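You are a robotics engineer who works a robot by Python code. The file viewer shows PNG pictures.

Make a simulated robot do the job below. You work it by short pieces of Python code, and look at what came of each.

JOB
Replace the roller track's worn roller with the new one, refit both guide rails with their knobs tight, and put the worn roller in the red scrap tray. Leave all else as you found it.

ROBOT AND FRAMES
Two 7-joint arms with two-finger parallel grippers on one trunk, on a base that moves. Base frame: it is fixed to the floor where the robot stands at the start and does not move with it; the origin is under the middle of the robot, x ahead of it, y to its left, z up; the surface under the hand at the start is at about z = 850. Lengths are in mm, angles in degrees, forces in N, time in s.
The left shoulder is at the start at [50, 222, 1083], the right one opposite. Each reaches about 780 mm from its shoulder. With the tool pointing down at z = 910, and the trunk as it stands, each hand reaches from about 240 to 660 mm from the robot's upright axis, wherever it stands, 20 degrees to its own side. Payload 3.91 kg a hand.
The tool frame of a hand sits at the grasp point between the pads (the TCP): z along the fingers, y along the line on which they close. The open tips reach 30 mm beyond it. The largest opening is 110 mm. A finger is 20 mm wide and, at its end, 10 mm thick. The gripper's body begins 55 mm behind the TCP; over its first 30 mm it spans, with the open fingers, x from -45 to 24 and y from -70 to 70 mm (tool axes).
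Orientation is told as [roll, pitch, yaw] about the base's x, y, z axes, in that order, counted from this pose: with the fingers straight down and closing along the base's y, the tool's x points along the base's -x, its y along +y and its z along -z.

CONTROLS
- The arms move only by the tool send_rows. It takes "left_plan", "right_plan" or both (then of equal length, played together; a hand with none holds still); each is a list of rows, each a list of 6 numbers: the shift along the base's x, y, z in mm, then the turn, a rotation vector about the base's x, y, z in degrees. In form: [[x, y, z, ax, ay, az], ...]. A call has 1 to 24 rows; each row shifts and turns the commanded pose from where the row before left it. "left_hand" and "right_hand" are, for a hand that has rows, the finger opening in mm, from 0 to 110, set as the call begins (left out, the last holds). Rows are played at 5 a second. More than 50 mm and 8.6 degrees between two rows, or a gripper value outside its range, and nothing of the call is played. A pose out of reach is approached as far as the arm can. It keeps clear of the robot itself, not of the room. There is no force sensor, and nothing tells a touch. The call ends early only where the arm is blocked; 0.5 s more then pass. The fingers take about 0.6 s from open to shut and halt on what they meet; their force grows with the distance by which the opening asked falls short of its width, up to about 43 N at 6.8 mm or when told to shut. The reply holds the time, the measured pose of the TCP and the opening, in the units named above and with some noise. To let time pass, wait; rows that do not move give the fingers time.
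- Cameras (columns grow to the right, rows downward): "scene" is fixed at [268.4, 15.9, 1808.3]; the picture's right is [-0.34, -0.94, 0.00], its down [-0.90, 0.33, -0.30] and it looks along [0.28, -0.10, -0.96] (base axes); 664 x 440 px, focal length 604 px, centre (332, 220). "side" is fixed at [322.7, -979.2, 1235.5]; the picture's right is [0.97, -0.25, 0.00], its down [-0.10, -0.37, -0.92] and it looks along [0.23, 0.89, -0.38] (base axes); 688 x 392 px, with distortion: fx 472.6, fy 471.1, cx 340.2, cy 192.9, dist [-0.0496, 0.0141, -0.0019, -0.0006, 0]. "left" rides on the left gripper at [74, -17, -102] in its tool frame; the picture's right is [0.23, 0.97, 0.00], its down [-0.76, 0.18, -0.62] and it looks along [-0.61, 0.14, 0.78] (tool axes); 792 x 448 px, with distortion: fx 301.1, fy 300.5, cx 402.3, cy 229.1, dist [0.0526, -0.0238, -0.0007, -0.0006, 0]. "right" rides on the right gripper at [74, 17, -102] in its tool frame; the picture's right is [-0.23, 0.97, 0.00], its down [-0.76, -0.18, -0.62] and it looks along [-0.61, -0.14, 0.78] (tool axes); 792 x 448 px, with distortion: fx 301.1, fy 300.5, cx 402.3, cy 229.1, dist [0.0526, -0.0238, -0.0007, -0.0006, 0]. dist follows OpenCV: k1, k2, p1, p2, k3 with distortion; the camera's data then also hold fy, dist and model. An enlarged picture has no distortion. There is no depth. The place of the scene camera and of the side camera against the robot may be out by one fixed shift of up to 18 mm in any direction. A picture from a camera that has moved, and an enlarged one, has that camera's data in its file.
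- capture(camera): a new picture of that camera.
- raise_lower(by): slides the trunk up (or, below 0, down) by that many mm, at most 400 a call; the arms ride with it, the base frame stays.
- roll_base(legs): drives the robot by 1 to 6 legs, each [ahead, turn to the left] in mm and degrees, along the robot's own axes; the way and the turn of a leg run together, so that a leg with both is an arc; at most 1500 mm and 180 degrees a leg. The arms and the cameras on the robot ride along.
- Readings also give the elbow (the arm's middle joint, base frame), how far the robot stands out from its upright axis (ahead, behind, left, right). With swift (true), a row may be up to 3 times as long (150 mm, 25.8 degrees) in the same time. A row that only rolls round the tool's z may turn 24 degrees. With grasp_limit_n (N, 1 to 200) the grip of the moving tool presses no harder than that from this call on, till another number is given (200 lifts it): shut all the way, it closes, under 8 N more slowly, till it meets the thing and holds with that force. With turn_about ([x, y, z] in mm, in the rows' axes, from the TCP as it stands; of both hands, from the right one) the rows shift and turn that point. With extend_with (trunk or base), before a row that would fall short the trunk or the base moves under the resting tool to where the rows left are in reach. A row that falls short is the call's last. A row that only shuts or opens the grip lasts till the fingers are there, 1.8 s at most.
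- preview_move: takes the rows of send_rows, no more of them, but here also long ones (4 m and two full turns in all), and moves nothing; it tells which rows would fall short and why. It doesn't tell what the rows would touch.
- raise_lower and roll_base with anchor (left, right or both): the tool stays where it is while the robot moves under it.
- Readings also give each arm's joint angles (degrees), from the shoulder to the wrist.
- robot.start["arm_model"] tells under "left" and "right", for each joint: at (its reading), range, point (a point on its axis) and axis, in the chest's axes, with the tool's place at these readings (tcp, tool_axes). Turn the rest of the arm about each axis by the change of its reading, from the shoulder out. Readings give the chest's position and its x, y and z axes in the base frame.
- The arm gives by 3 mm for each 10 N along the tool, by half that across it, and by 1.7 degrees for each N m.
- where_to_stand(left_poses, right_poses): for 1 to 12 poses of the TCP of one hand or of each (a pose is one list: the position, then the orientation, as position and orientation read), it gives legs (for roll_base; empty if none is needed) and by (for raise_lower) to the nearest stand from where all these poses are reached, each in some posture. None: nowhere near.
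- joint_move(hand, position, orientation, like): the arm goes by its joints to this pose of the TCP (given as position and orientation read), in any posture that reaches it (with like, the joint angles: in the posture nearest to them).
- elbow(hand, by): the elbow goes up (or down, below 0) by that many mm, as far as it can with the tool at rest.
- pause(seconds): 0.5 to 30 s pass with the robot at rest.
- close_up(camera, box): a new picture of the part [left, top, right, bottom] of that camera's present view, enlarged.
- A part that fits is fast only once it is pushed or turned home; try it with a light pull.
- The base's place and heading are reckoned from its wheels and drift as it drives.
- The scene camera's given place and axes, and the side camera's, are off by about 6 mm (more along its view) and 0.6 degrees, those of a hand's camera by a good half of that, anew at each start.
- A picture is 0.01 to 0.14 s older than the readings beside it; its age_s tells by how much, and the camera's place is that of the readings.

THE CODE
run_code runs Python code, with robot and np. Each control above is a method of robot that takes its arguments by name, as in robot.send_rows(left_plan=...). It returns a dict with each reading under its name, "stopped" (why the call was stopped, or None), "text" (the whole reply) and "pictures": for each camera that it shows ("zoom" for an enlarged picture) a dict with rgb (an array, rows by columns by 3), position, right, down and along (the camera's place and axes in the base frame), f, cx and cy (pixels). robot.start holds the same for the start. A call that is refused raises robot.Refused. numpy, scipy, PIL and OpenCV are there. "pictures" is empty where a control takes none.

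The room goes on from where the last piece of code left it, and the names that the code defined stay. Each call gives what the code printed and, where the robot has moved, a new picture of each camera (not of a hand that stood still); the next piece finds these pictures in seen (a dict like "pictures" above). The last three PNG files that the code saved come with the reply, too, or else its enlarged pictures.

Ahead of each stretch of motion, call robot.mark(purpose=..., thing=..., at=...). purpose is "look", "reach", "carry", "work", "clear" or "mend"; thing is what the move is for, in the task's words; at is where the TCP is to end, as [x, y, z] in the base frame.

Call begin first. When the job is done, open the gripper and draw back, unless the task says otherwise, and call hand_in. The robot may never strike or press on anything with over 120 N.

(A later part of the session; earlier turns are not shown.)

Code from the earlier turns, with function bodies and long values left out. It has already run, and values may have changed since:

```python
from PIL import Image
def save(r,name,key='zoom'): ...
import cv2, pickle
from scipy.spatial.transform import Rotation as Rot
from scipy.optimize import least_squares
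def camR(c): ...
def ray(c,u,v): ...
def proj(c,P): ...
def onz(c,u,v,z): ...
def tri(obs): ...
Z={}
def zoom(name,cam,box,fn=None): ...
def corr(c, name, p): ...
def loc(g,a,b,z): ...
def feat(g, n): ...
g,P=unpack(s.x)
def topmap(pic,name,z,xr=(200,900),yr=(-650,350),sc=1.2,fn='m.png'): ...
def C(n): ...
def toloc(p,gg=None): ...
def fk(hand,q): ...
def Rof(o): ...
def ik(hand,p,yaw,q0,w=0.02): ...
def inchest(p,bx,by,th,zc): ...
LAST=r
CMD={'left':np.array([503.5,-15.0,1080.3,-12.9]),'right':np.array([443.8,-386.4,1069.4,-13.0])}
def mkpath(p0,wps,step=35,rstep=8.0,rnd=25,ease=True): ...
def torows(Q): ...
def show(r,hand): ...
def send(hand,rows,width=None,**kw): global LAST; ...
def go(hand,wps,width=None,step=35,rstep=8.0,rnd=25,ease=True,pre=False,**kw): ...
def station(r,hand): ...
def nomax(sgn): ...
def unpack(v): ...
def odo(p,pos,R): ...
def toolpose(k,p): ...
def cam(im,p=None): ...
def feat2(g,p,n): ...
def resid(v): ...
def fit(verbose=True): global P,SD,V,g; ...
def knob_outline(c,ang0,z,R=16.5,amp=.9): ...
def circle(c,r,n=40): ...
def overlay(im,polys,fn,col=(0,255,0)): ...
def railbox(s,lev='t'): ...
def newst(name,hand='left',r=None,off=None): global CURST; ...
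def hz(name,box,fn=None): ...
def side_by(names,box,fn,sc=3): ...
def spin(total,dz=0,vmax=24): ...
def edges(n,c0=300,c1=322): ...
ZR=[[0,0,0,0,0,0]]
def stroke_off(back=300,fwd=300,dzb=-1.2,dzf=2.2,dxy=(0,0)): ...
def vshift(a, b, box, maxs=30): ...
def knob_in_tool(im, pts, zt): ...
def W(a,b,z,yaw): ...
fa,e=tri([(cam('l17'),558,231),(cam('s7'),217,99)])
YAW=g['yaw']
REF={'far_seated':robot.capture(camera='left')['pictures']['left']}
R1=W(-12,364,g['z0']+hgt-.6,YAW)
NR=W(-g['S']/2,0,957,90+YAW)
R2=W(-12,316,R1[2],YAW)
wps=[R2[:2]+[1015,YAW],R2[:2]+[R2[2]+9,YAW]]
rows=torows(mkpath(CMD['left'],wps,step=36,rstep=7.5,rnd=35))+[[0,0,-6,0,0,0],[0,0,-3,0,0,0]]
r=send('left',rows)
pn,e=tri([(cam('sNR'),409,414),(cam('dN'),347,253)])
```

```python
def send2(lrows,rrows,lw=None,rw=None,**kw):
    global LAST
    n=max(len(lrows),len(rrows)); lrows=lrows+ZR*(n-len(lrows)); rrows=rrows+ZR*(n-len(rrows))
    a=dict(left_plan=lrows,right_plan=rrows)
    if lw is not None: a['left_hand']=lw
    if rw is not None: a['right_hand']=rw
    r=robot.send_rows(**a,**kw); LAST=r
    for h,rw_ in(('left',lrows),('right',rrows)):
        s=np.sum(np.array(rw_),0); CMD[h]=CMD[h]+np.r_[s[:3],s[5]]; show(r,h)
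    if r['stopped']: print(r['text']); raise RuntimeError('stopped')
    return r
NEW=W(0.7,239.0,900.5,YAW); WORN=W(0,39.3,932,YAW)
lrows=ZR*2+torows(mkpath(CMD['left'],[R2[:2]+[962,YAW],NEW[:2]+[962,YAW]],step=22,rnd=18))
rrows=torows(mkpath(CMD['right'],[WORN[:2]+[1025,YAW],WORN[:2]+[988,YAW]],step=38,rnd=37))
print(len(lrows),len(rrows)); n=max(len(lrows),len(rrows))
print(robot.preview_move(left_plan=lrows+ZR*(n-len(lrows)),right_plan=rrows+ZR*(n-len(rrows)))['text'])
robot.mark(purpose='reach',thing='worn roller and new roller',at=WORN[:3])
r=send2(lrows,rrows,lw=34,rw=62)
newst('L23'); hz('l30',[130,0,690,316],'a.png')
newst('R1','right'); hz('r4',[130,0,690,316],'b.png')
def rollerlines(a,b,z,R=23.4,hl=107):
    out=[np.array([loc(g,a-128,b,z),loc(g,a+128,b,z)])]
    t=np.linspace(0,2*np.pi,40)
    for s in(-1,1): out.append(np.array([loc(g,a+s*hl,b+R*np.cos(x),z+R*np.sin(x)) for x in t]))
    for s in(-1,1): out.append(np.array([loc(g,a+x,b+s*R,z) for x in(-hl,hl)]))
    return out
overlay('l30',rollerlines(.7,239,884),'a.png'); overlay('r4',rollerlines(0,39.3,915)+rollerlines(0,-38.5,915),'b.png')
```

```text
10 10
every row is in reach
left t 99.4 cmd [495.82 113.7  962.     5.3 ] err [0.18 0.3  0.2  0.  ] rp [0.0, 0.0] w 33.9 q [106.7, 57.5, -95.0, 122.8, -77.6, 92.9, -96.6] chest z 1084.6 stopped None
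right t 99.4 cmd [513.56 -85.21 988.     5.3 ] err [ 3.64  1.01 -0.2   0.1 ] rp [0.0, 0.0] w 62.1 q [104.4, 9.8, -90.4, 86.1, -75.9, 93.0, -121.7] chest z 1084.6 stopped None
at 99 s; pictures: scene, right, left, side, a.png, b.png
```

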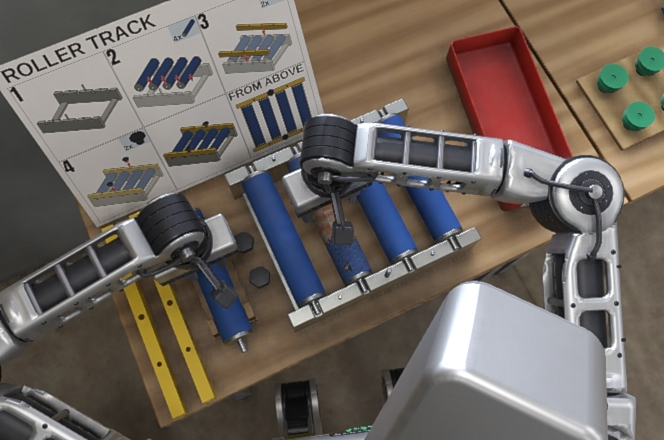

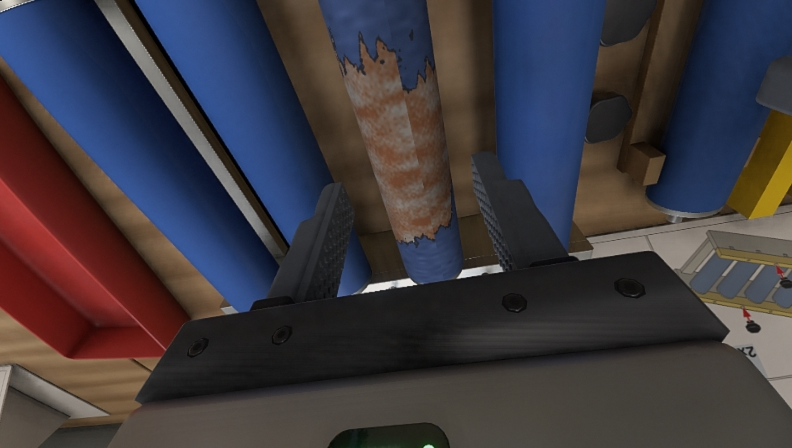

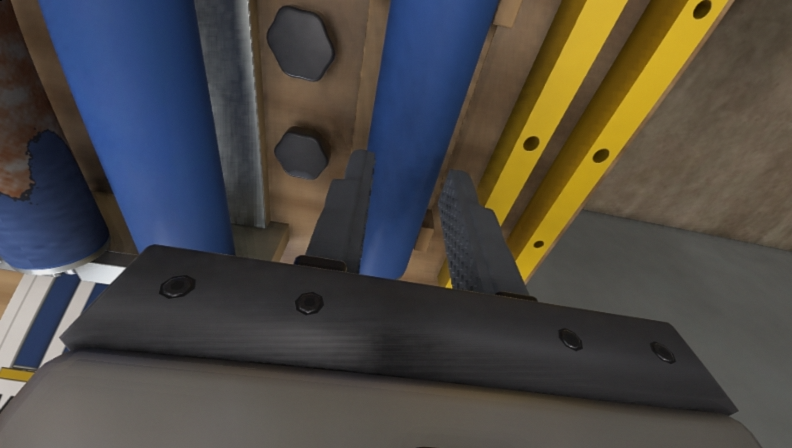

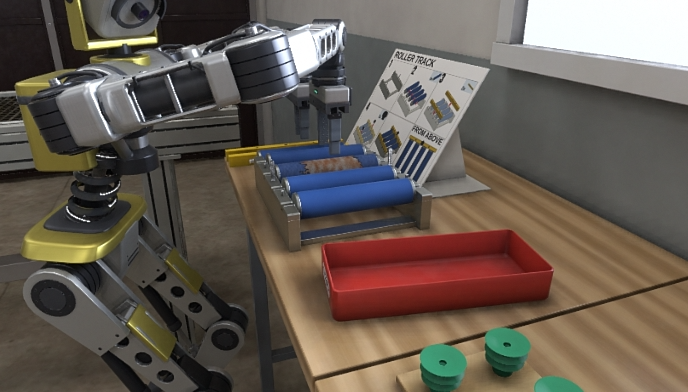

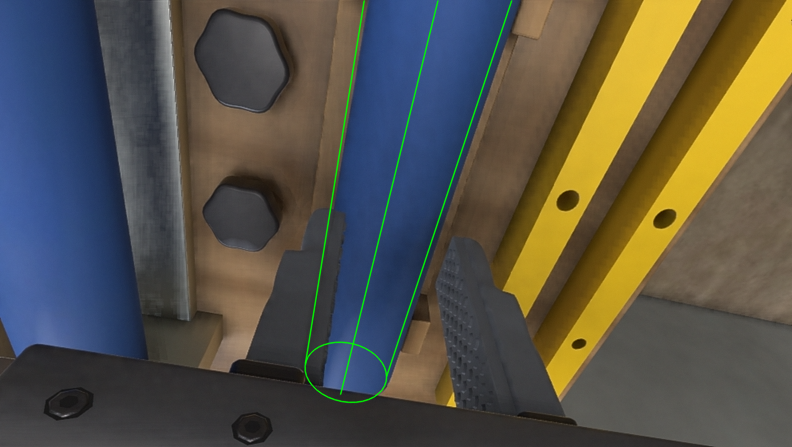

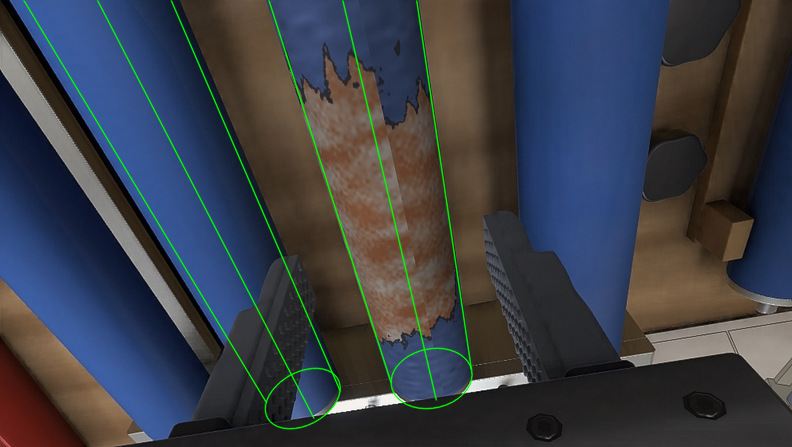

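```python
WORN[0]-=1.5; WORN[1]-=.3
lrows=[[0,0,-2,0,0,0],[0,0,-4,0,0,0]]; c=CMD['left'].copy(); c[2]-=6
lrows+=torows(mkpath(c,[NEW],step=17))
rrows=torows(mkpath(CMD['right'],[WORN],step=12))
print(len(lrows),len(rrows))
r=send2(lrows,rrows,lw=62)
newst('L24'); hz('l31',[130,0,690,316],'a.png'); newst('R2','right'); hz('r5',[130,0,690,316],'b.png')
r=send2(ZR,ZR,lw=0,rw=0)
newst('L25'); hz('l32',[130,0,690,316],'a.png'); newst('R3','right'); hz('r6',[130,0,690,316],'b.png')
```

```text
7 6
left t 101.2 cmd [495.82 113.7  900.5    5.3 ] err [ 0.18 -0.5   1.2   0.  ] rp [0.1, -0.1] w 61.5 q [101.3, 57.9, -101.0, 124.6, -85.9, 85.6, -95.8] chest z 1082.1 stopped None
right t 101.2 cmd [512.06 -85.51 932.     5.3 ] err [ 2.34  0.61 -0.1   0.1 ] rp [0.1, 0.0] w 62.1 q [99.4, 10.5, -93.9, 89.2, -80.7, 88.0, -120.1] chest z 1082.1 stopped None
left t 102.3 cmd [495.82 113.7  900.5    5.3 ] err [-0.02 -0.1   1.6   0.  ] rp [0.1, -0.1] w 46.9 q [101.3, 58.0, -100.8, 124.6, -85.9, 85.7, -95.8] chest z 1082.1 stopped None
right t 102.3 cmd [512.06 -85.51 932.     5.3 ] err [ 2.34  0.61 -0.2  -0.1 ] rp [0.0, -0.1] w 47.2 q [99.4, 10.5, -93.9, 89.2, -80.7, 88.0, -120.0] chest z 1082.1 stopped None
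at 102 s; pictures: scene, right, left, side, a.png, b.png
```

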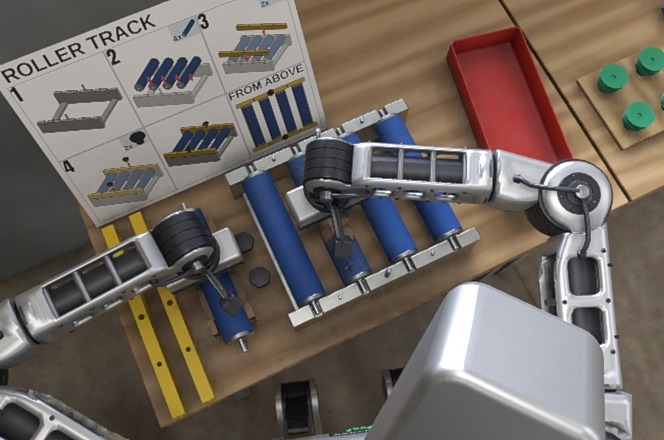

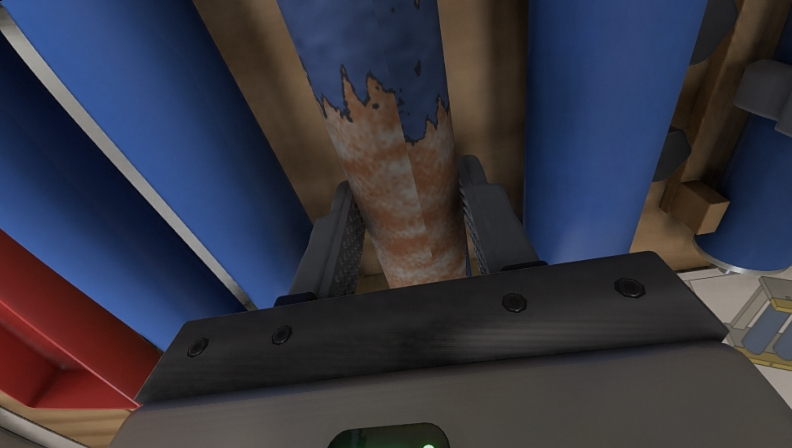

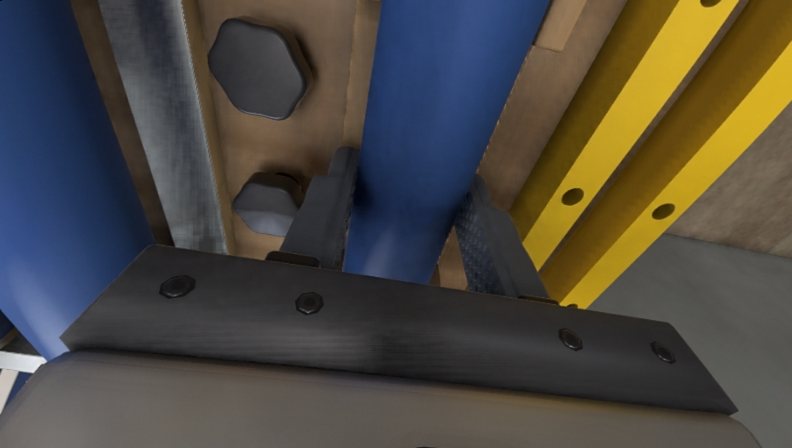

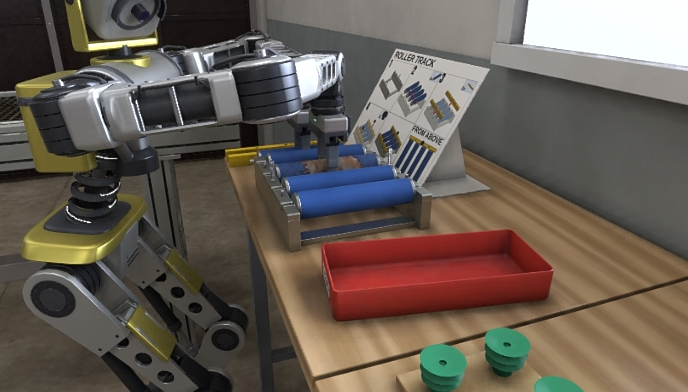

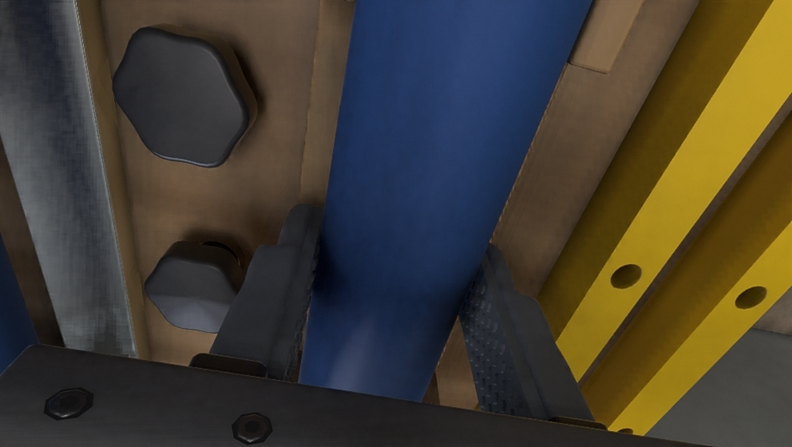

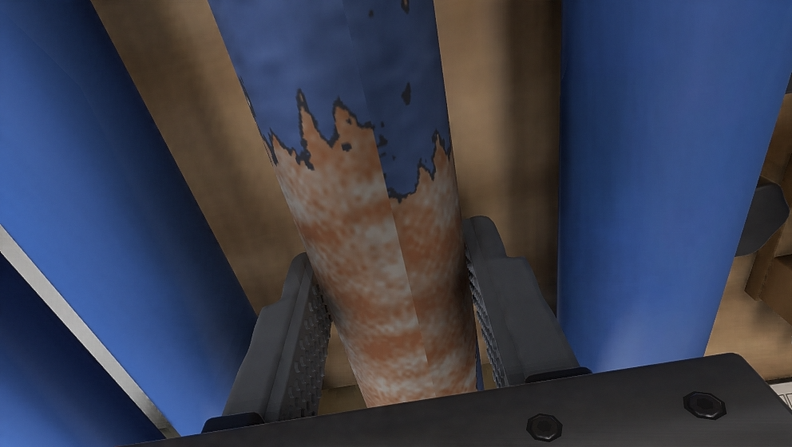

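```python
HOLD=[525,-420,1130,-5.0]
SLOT=W(0,39.2,931.3,YAW); SLOT[0]-=.2; SLOT[1]-=.2
c=CMD['right'].copy(); c[2]+=12
rrows=[[0,0,4,0,0,0],[0,0,8,0,0,0]]+torows(mkpath(c,[WORN[:2]+[1030,YAW],HOLD],step=40,rnd=35))
c=CMD['left'].copy(); c[2]+=12
lrows=[[0,0,4,0,0,0],[0,0,8,0,0,0]]+torows(mkpath(c,[NEW[:2]+[995,YAW],SLOT[:2]+[995,YAW],SLOT[:2]+[950,YAW]],step=27,rnd=[32,22]))
n=max(len(lrows),len(rrows)); print(len(lrows),len(rrows))
A=CMD['left'][:3]+np.cumsum(np.array(lrows+ZR*(n-len(lrows)))[:,:3],0); B=CMD['right'][:3]+np.cumsum(np.array(rrows+ZR*(n-len(rrows)))[:,:3],0)
for a,b in zip(A,B): print(toloc(a),toloc(b))
print(robot.preview_move(left_plan=lrows+ZR*(n-len(lrows)),right_plan=rrows+ZR*(n-len(rrows)))['text'])
```

```text
15 14
[  0.7 239.  904.5] [ -1.52  39.14 936.  ]
[  0.7 239.  912.5] [ -1.52  39.14 944.  ]
[  0.7  239.   926.57] [ -1.52  39.14 965.31]
[  0.7  239.   952.16] [  -1.56   38.45 1004.03]
[  0.69 236.78 977.52] [  -2.68   17.7  1034.96]
[  0.61 218.45 993.68] [  -4.64  -18.88 1047.36]
[  0.49 192.97 995.  ] [  -6.64  -55.96 1058.45]
[  0.37 167.38 995.  ] [  -8.64  -93.04 1069.54]
[  0.25 141.8  995.  ] [ -10.63 -130.12 1080.64]
[  0.14 116.21 995.  ] [ -12.63 -167.2  1091.73]
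[  0.02  90.62 995.  ] [ -14.62 -204.28 1102.82]
[ -0.1   65.03 995.  ] [ -16.62 -241.35 1113.92]
[ -0.2   42.24 986.54] [ -18.61 -278.43 1125.01]
[ -0.22  39.02 961.51] [ -19.51 -295.12 1130.  ]
[ -0.22  39.02 950.  ] [ -19.51 -295.12 1130.  ]
every row is in reach
at 102 s; pictures: scene, side
```

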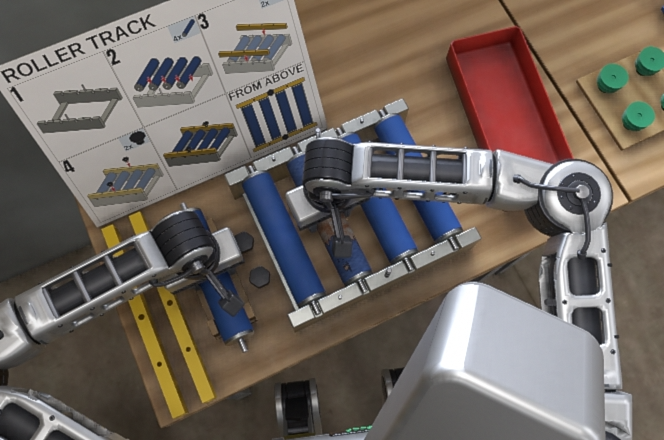

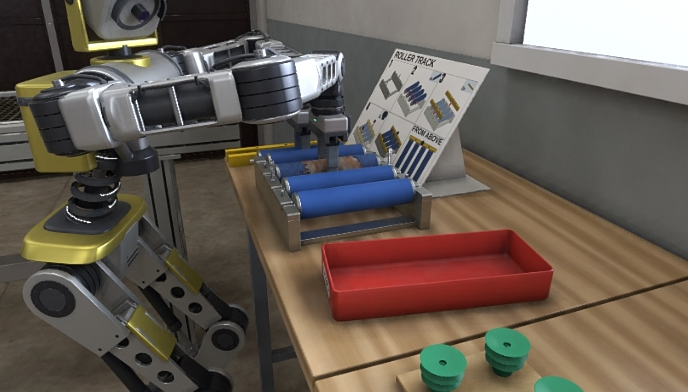

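```python
robot.mark(purpose='carry',thing='new roller (worn roller lifted out and held aside)',at=SLOT[:3])
r=send2(lrows,rrows); print(r['right_elbow'])
newst('L26'); hz('l33',[130,0,690,316],'x.png')
zoom('sw3','scene',[260,120,350,180],'a.png'); zoom('sw4','scene',[320,255,410,315],'b.png'); zoom('dw2','side',[245,125,425,205],'c.png')
```

```text
left t 106.4 cmd [513.36 -85.51 950.     5.3 ] err [ 1.14 -0.59  1.5   0.  ] rp [0.0, 0.0] w 46.9 q [104.3, 18.0, -96.2, 95.1, -76.7, 87.1, -85.6] chest z 1082.5 stopped None
right t 106.4 cmd [ 525. -420. 1130.   -5.] err [1.8 1.5 0.5 0.1] rp [0.0, 0.1] w 47.2 q [120.6, 39.3, -95.7, 62.7, -74.8, 113.0, -162.8] chest z 1082.5 stopped None
[265.2, -451.8, 1206.3]
at 106 s; pictures: scene, right, left, side, a.png, b.png, c.png
```

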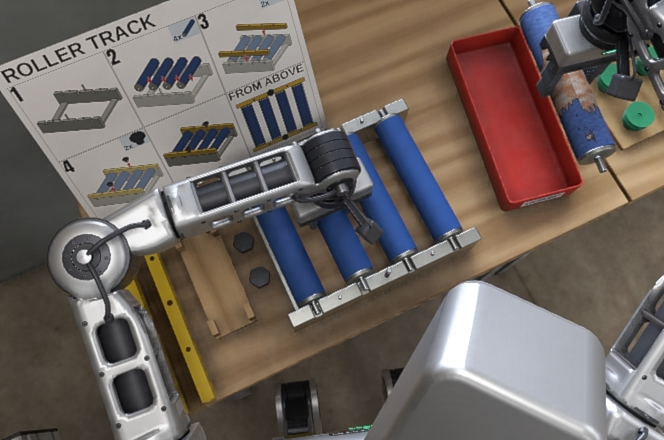

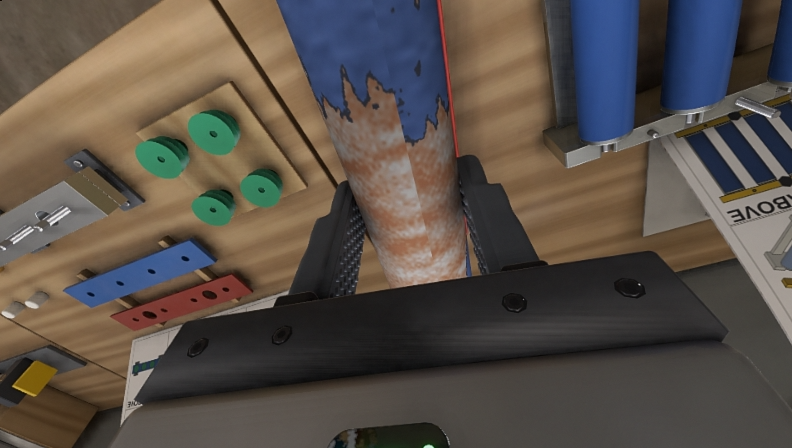

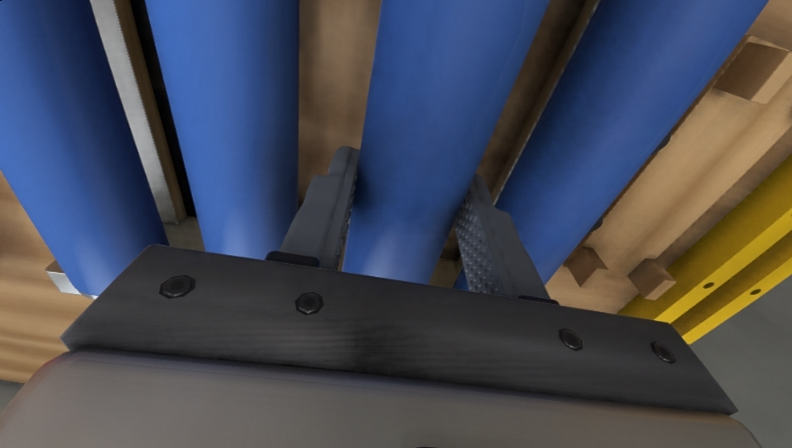

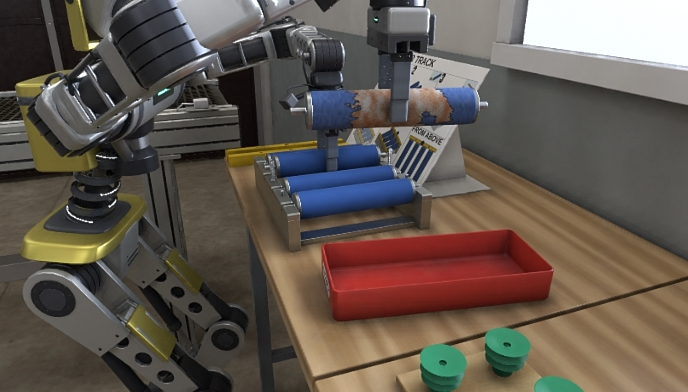

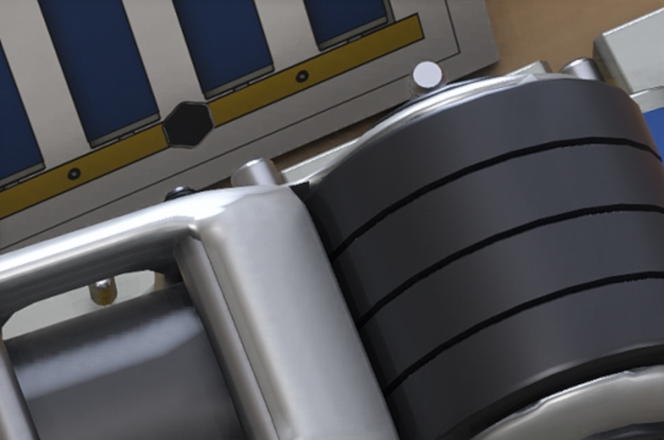

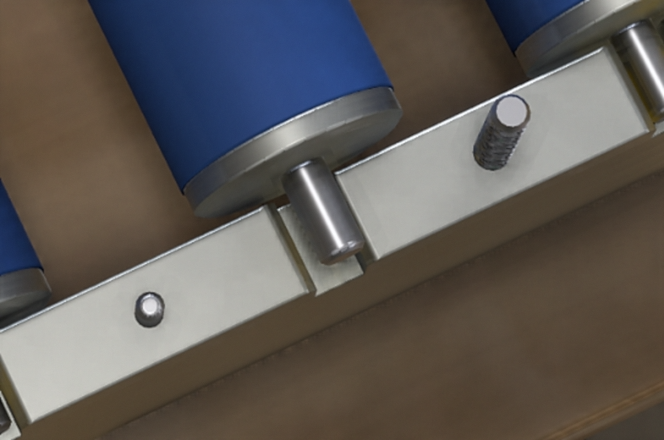

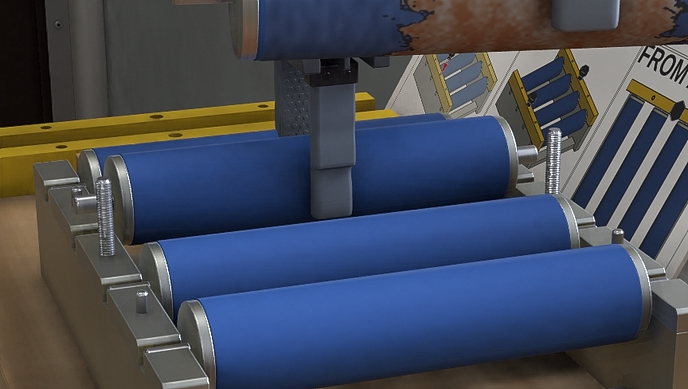

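```python
for nm,a,b in(('near',('sw4',344,254),('dw2',76,204)),('far',('sw3',249,168),('dw2',537,151))):
    p,e=tri([(cam(a[0]),a[1],a[2]),(cam(b[0]),b[1],b[2])]); print(nm,toloc(p),e, toloc(onz(cam(a[0]),a[1],a[2],934)))
print('slot near',toloc(onz(cam('sw4'),311,292,920.2)),toloc(onz(cam('sw4'),377,260,920.2)))
print('slot near',toloc(onz(cam('sw2'),316,337,920.2)),toloc(onz(cam('sw2'),458,270,920.2)),'worn axle',toloc(onz(cam('sw2'),378,290,915)))
print('slot far',toloc(onz(cam('sw1'),210,178,920.2)),toloc(onz(cam('sw1'),344,122,920.2)),'worn axle',toloc(onz(cam('sw1'),287,192,915)))
p,e=tri([(cam('sw1'),287,192),(cam('dw'),340,200)]); print('worn far',toloc(p),e)
overlay('sw4',[np.array([loc(g,a,39.3+s*4,934) for a,s in((-107,1),(-128,1),(-128,-1),(-107,-1))])],'a.png')
overlay('sw3',[np.array([loc(g,a,39.3+s*4,934) for a,s in((107,1),(128,1),(128,-1),(107,-1))])],'b.png')
```

```text
near [-129.33   38.92  934.14] [0.23 0.23] [-129.53   38.93  934.  ]
far [129.55  39.17 934.51] [0.58 0.58] [129.15  39.29 934.  ]
slot near [-131.78   46.51  920.2 ] [-131.64   31.48  920.2 ]
slot near [-131.53   47.59  920.2 ] [-131.55   31.52  920.2 ] worn axle [-129.22   39.07  915.  ]
slot far [131.45  46.9  920.2 ] [131.29  30.94 920.2 ] worn axle [128.57  39.28 915.  ]
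worn far [127.85  39.54 918.93] [0.89 0.89]
at 106 s; pictures: a.png, b.png
```

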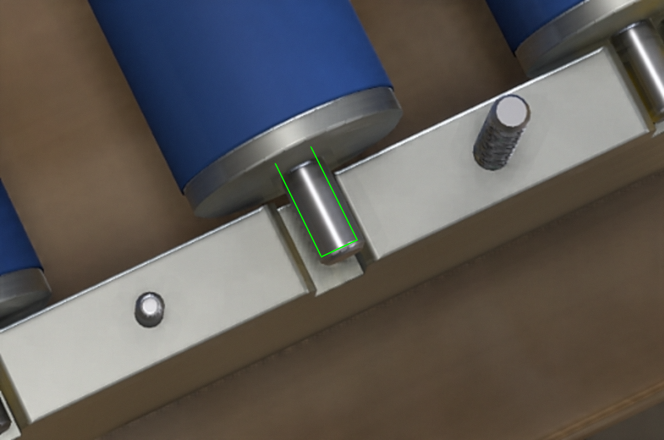

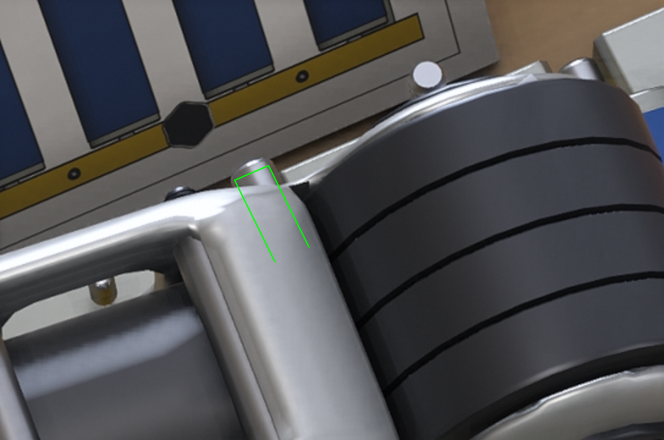

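```python
robot.mark(purpose='carry',thing='new roller',at=[SLOT[0],SLOT[1],929])
r=send('left',[[0,0,z,0,0,0] for z in(-3,-5,-5,-4,-2.5,-1.5)])
zoom('dw3','side',[350,140,420,180],'a.png'); zoom('sw5','scene',[340,272,385,302],'b.png'); zoom('dw4','side',[245,125,425,205],'c.png')
```

```text
left t 107.9 cmd [513.36 -85.51 929.     5.3 ] err [0.54 0.21 2.1  0.  ] rp [0.0, -0.1] w 46.9 q [102.3, 18.0, -97.6, 95.9, -78.9, 85.2, -85.0] chest z 1082.5 stopped None
at 108 s; pictures: scene, left, side, a.png, b.png, c.png
```

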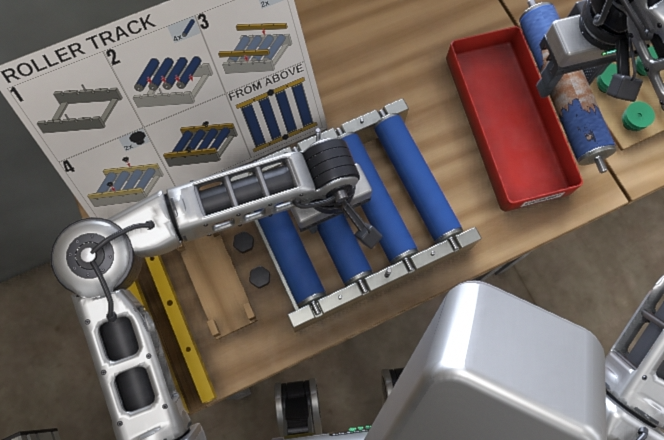

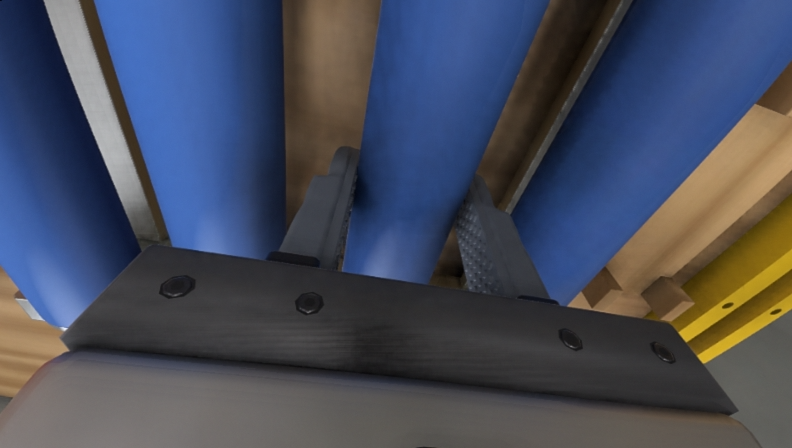

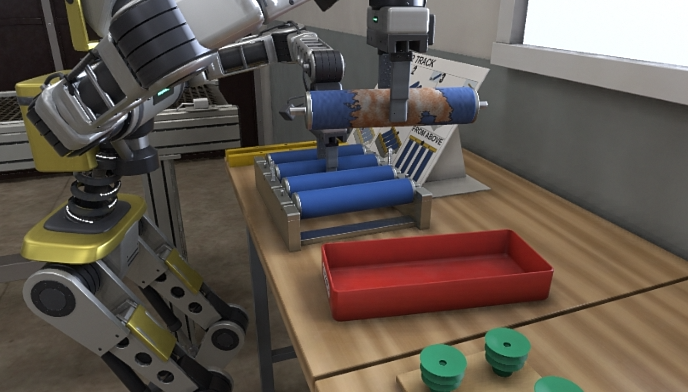

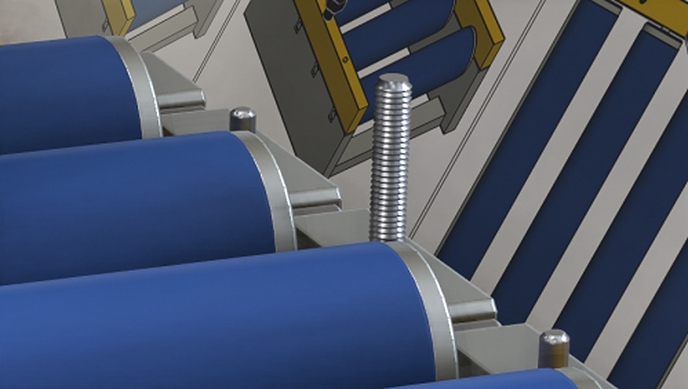

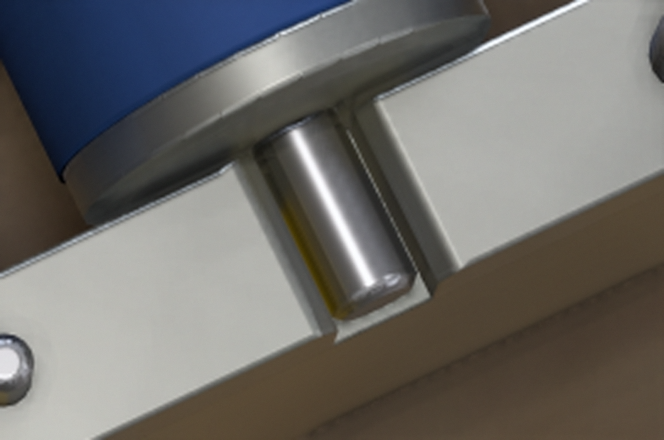

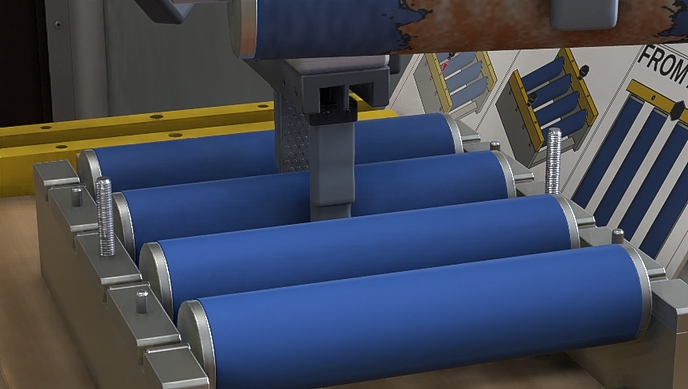

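```python
robot.mark(purpose='reach',thing='near guide rail',at=R2[:3])
wps=[SLOT[:2]+[995,YAW],W(-9,225,990,YAW),R2[:2]+[975,YAW],R2[:2]+[945,YAW]]
rows=ZR+torows(mkpath(CMD['left'],wps,step=38,rnd=[25,40,25]))
print(toloc(CMD['left'][:3]+np.cumsum(np.array(rows)[:,:3],0)[-1]))
r=send('left',rows,width=59)
newst('L27'); hz('l34',[270,0,530,230],'a.png')
zoom('sT3','scene',[215,85,490,344],'b.png')
```

```text
[-12. 316. 945.]
left t 110.9 cmd [476.06 189.2  945.     5.3 ] err [0.94 0.4  0.9  0.  ] rp [-0.1, 0.0] w 58.6 q [105.4, 75.2, -94.8, 130.1, -80.5, 95.2, -106.5] chest z 1082.6 stopped None
at 111 s; pictures: scene, left, side, a.png, b.png
```

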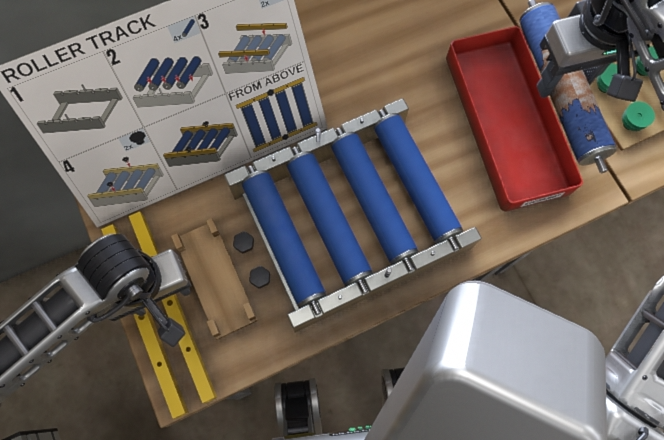

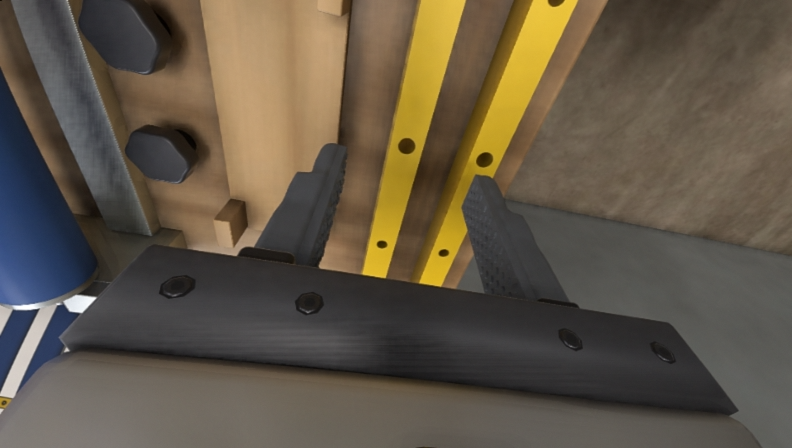

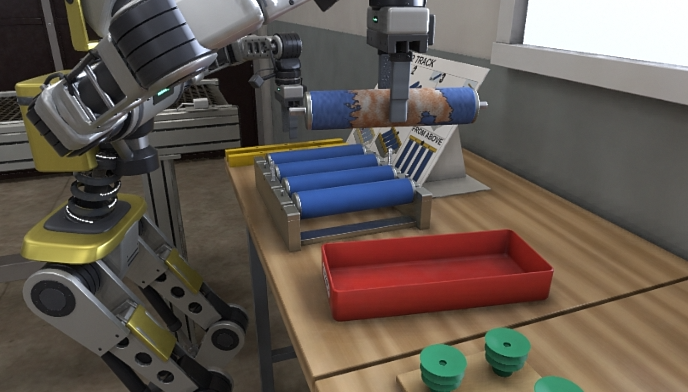

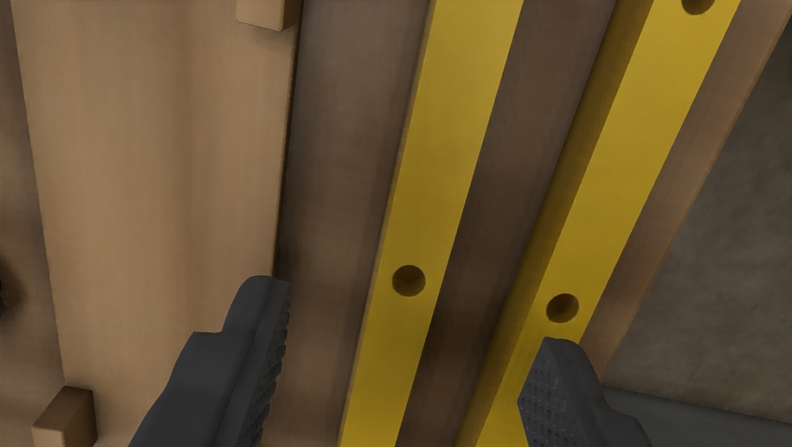

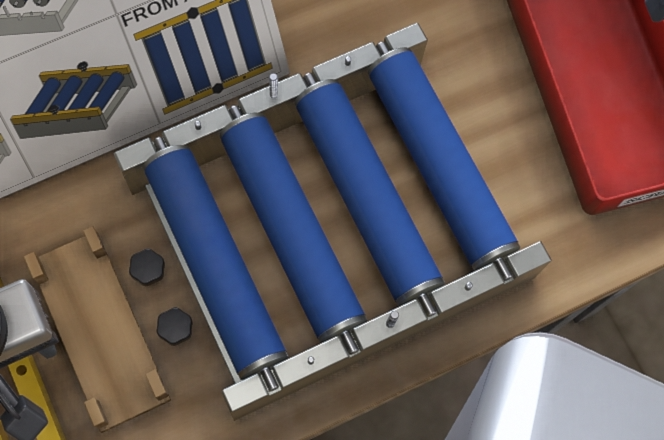

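```python
rows=[[0,0,z,0,0,0] for z in(-4,-8,-12,-14,-12,-5,-2.7)]
r=send('left',rows,width=32)
r=send('left',ZR,width=0)
newst('L28'); hz('l35',[270,60,530,290],'a.png')
def hole_px(im,guess,rad=45):
    I=Z[im]['rgb'].astype(float); u,v=guess; sub=I[v-rad:v+rad,u-rad:u+rad].sum(2)
    sub=cv2.GaussianBlur(sub,(5,5),0); ring=np.median(sub[rad-8:rad+8,rad+25:rad+30].ravel()); core=np.median(sub[rad-8:rad+8,rad-8:rad+8])
    m=(sub<(ring*.6+core*.4)).astype(np.uint8); n,lab=cv2.connectedComponents(m); k=lab[rad,rad]; ys,xs=np.nonzero(lab==k)
    return round(xs.mean()+u-rad,1),round(ys.mean()+v-rad,1),len(xs)
print(hole_px('l28',(412,274)),hole_px('l35',(412,274)))
c=CMD['left'].copy(); c[2]+=12
wps=[R2[:2]+[1015,YAW],NR[:2]+[1015,NR[3]],NR[:2]+[1004,NR[3]]]
rows=[[0,0,4,0,0,0],[0,0,8,0,0,0]]+torows(mkpath(c,wps,step=36,rstep=7.5,rnd=[35,6]))
robot.mark(purpose='carry',thing='near guide rail',at=NR[:3])
r=send('left',rows)
newst('L29'); hz('l36',[270,60,530,290],'a.png'); print(hole_px('l36',(412,274)))
zoom('dO','side',[235,105,335,225],'b.png'); zoom('sO','scene',[280,195,500,341],'c.png')
```

```text
left t 112.8 cmd [476.06 189.2  887.3    5.3 ] err [1.14 0.3  1.5  0.1 ] rp [0.0, 0.0] w 31.7 q [102.0, 75.5, -104.1, 131.4, -89.4, 86.2, -106.2] chest z 1082.9 stopped None
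left t 113.3 cmd [476.06 189.2  887.3    5.3 ] err [1.34 0.1  1.5  0.1 ] rp [0.1, 0.0] w 18.6 q [102.0, 75.4, -104.0, 131.3, -89.4, 86.2, -106.2] chest z 1082.9 stopped None
(np.float64(398.0), np.float64(271.8), 2278) (np.float64(398.6), np.float64(267.1), 2057)
left t 117.4 cmd [ 395.65 -136.08 1004.     95.3 ] err [-1.25 -0.52  3.5   0.1 ] rp [-0.1, 0.2] w 18.7 q [122.7, 5.2, -98.8, 101.9, -58.9, 78.9, 19.5] chest z 1082.2 stopped None
(np.float64(398.8), np.float64(271.0), 2283)
at 117 s; pictures: scene, left, side, a.png, b.png, c.png
```

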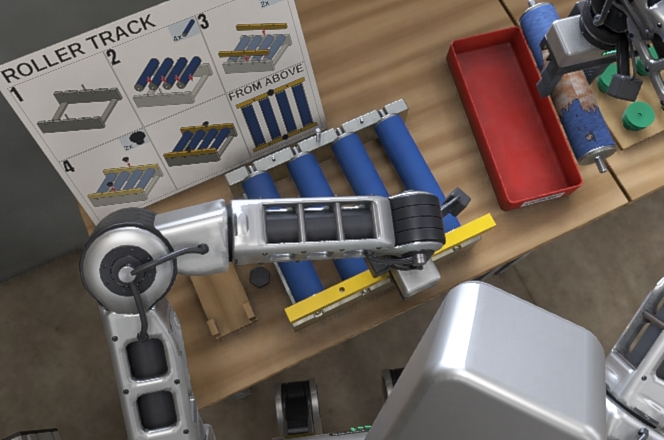

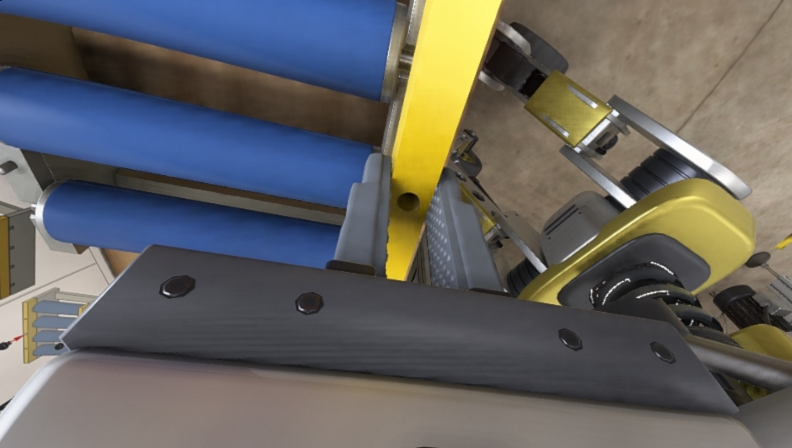

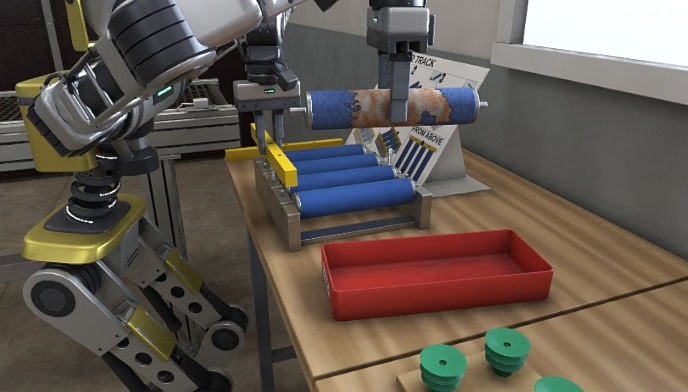

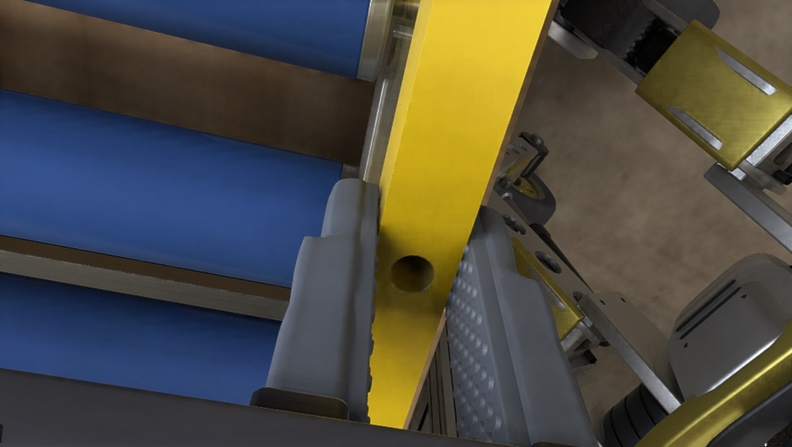

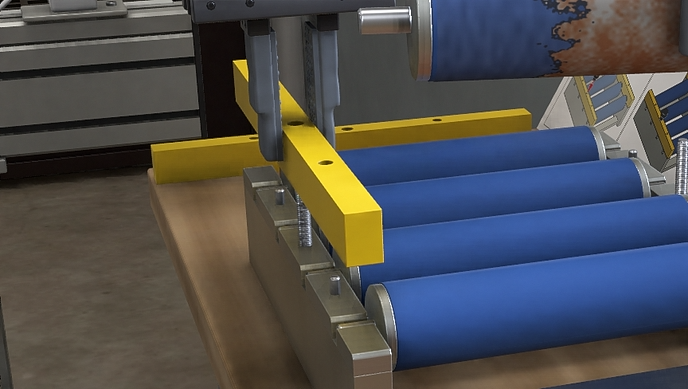

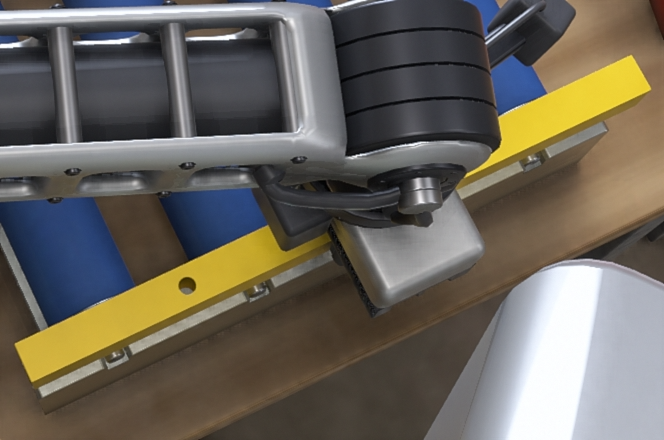

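```python
from scipy.ndimage import map_coordinates
def yellowness(im):
    I=Z[im]['rgb'].astype(float)+8; s=(np.minimum(I[...,0],I[...,1]*1.25)-I[...,2])/I.max(2)
    return cv2.GaussianBlur(s,(3,3),0)
def railcorners(s,x):
    # x: da,db,dz,roll(about b),pitch(about a),yaw
    hl,hw,hh=g['L']/2,g['w']/2,g['h']/2
    B=np.array([[i*hw,j*hl,k*hh] for i in(-1,1) for j in(-1,1) for k in(-1,1)])
    B=B@Rot.from_rotvec(np.radians([x[4],x[3],x[5]])).as_matrix().T+[s*g['S']/2+x[0],x[1],g['zt']-hh+x[2]]
    return np.array([loc(g,*p) for p in B])
def fit_rail(s,ims,dz0,show=None):
    x=np.array([0,0,dz0,0,0,0.]); Y={im:yellowness(im) for im in ims}; cs={im:cam(im) for im in ims}
    for it,rng in enumerate((9,5,4)):
        M=[]
        for im in ims:
            uv=proj(cs[im],railcorners(s,x)); hull=cv2.convexHull(uv.astype(np.float32),returnPoints=False)[:,0]; cen=uv.mean(0)
            for i,j in zip(hull,np.roll(hull,-1)):
                d=uv[j]-uv[i]; L=np.linalg.norm(d); n=np.array([d[1],-d[0]])/L
                if n@((uv[i]+uv[j])/2-cen)<0: n=-n
                for t in np.linspace(.15,.85,max(int(L/12),5)):
                    p=uv[i]+t*d; ts=np.arange(-rng,rng+.01,.25); q=p+ts[:,None]*n
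                    if (q<1).any() or (q[:,0]>Y[im].shape[1]-2).any() or (q[:,1]>Y[im].shape[0]-2).any(): continue
                    y=map_coordinates(Y[im],[q[:,1],q[:,0]],order=1)
                    if y[0]<.6 or y[-1]>y[0]-.25: continue
                    k=np.argmax(y<(y[0]+y[-1])/2); M.append((im,i,j,q[k]))
        def f(x):
            Cn=railcorners(s,x); U={im:proj(cs[im],Cn) for im in ims}; r=[]
            for im,i,j,q in M:
                d=U[im][j]-U[im][i]; e=q-U[im][i]; r.append((d[0]*e[1]-d[1]*e[0])/np.linalg.norm(d))
            return np.r_[r,x[3]/.5]
        sol=least_squares(f,x,loss='soft_l1',f_scale=.7); x=sol.x
    return x,len(M),np.median(np.abs(sol.fun))
print('seated  ',fit_rail(-1,['sN','dRN'],0))
print('gripped ',fit_rail(-1,['sL','dL'],0))
print('lifted  ',fit_rail(-1,['sM','dM'],58))
print('now     ',fit_rail(-1,['sO','dO'],47))
```

```text
seated   (array([ 0.88,  1.27, -0.3 ,  2.14,  0.24, -0.01]), 180, np.float64(0.4849745693811877))
gripped  (array([ 1.49,  1.26, -0.69,  1.56,  0.1 , -0.12]), 119, np.float64(0.3516973005343833))
lifted   (array([ 0.45,  2.66, 58.46,  1.  ,  0.27, -0.02]), 114, np.float64(0.26952979765110874))
now      (array([-1.23,  1.08, 46.99,  1.2 ,  0.06, -0.04]), 115, np.float64(0.3098246655926567))
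at 117 s; pictures: none, as the robot has not moved
```

```python
def pr(im,n,dz): return proj(cam(im),feat(g,n)+[0,0,dz])[0].round(1)
for im,dz in(('dRN',0),('dL',0),('dM',58),('dO',47)):
    print(im,[(n,pr(im,n,dz).tolist()) for n in('NRot','NRit','NRht','NCht','NLot')])
for im,dz in(('sN',0),('sL',0),('sM',58),('sO',47)):
    print(im,[(n,pr(im,n,dz).tolist()) for n in('NRot','NRit','NLht','NLit','NLot')])
def crops(items,fn,h=30,sc=5):
    rows_=[]
    for line in items:
        ims=[]
        for im,n,dz in line:
            u,v=proj(cam(im),feat(g,n)+[0,0,dz])[0]
            M=np.array([[sc,0,-(u-h)*sc],[0,sc,-(v-h)*sc]],float)
            I=cv2.warpAffine(Z[im]['rgb'],M,(2*h*sc,2*h*sc),flags=cv2.INTER_CUBIC); c=h*sc
            cv2.line(I,(c,0),(c,2*c),(255,0,0),1); cv2.line(I,(0,c),(2*c,c),(255,0,0),1); cv2.putText(I,im+' '+n,(3,14),0,.5,(0,255,0),1); ims.append(I)
        rows_.append(np.hstack(ims))
    Image.fromarray(np.vstack(rows_)).save(fn)
crops([[(im,n,dz) for im,dz in(('dRN',0),('dL',0),('dM',58),('dO',47))] for n in('NRit','NRht','NLot')],'a.png',h=20,sc=6)
crops([[(im,n,dz) for im,dz in(('sN',0),('sL',0),('sM',58),('sO',47))] for n in('NRot','NLht','NLit')],'b.png',h=20,sc=6)
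```

```text
dRN [('NRot', [351.2, 206.7]), ('NRit', [388.1, 201.7]), ('NRht', [332.9, 148.1]), ('NCht', [303.1, 102.9]), ('NLot', [240.6, 30.3])]
dL [('NRot', [352.0, 261.0]), ('NRit', [392.2, 255.5]), ('NRht', [331.9, 197.1]), ('NCht', [299.5, 147.8]), ('NLot', [231.3, 68.5])]
dM [('NRot', [345.9, 192.5]), ('NRit', [383.9, 188.2]), ('NRht', [327.5, 142.6]), ('NCht', [297.4, 104.3]), ('NLot', [234.3, 43.1])]
dO [('NRot', [346.9, 214.2]), ('NRit', [384.7, 209.8]), ('NRht', [328.5, 162.6]), ('NCht', [298.5, 122.9]), ('NLot', [235.5, 59.4])]
sN [('NRot', [653.7, 87.8]), ('NRit', [634.2, 53.4]), ('NLht', [192.1, 283.2]), ('NLit', [20.6, 341.1]), ('NLot', [37.6, 378.8])]
sL [('NRot', [653.7, 119.4]), ('NRit', [634.2, 85.0]), ('NLht', [192.1, 314.8]), ('NLit', [20.6, 372.7]), ('NLot', [37.6, 410.4])]
sM [('NRot', [655.5, 79.7]), ('NRit', [635.5, 45.0]), ('NLht', [186.7, 277.4]), ('NLit', [12.1, 336.2]), ('NLot', [29.4, 374.5])]
sO [('NRot', [649.2, 86.4]), ('NRit', [629.4, 52.1]), ('NLht', [186.1, 281.9]), ('NLit', [13.7, 339.9]), ('NLot', [30.8, 377.8])]
at 117 s; pictures: a.png, b.png
```

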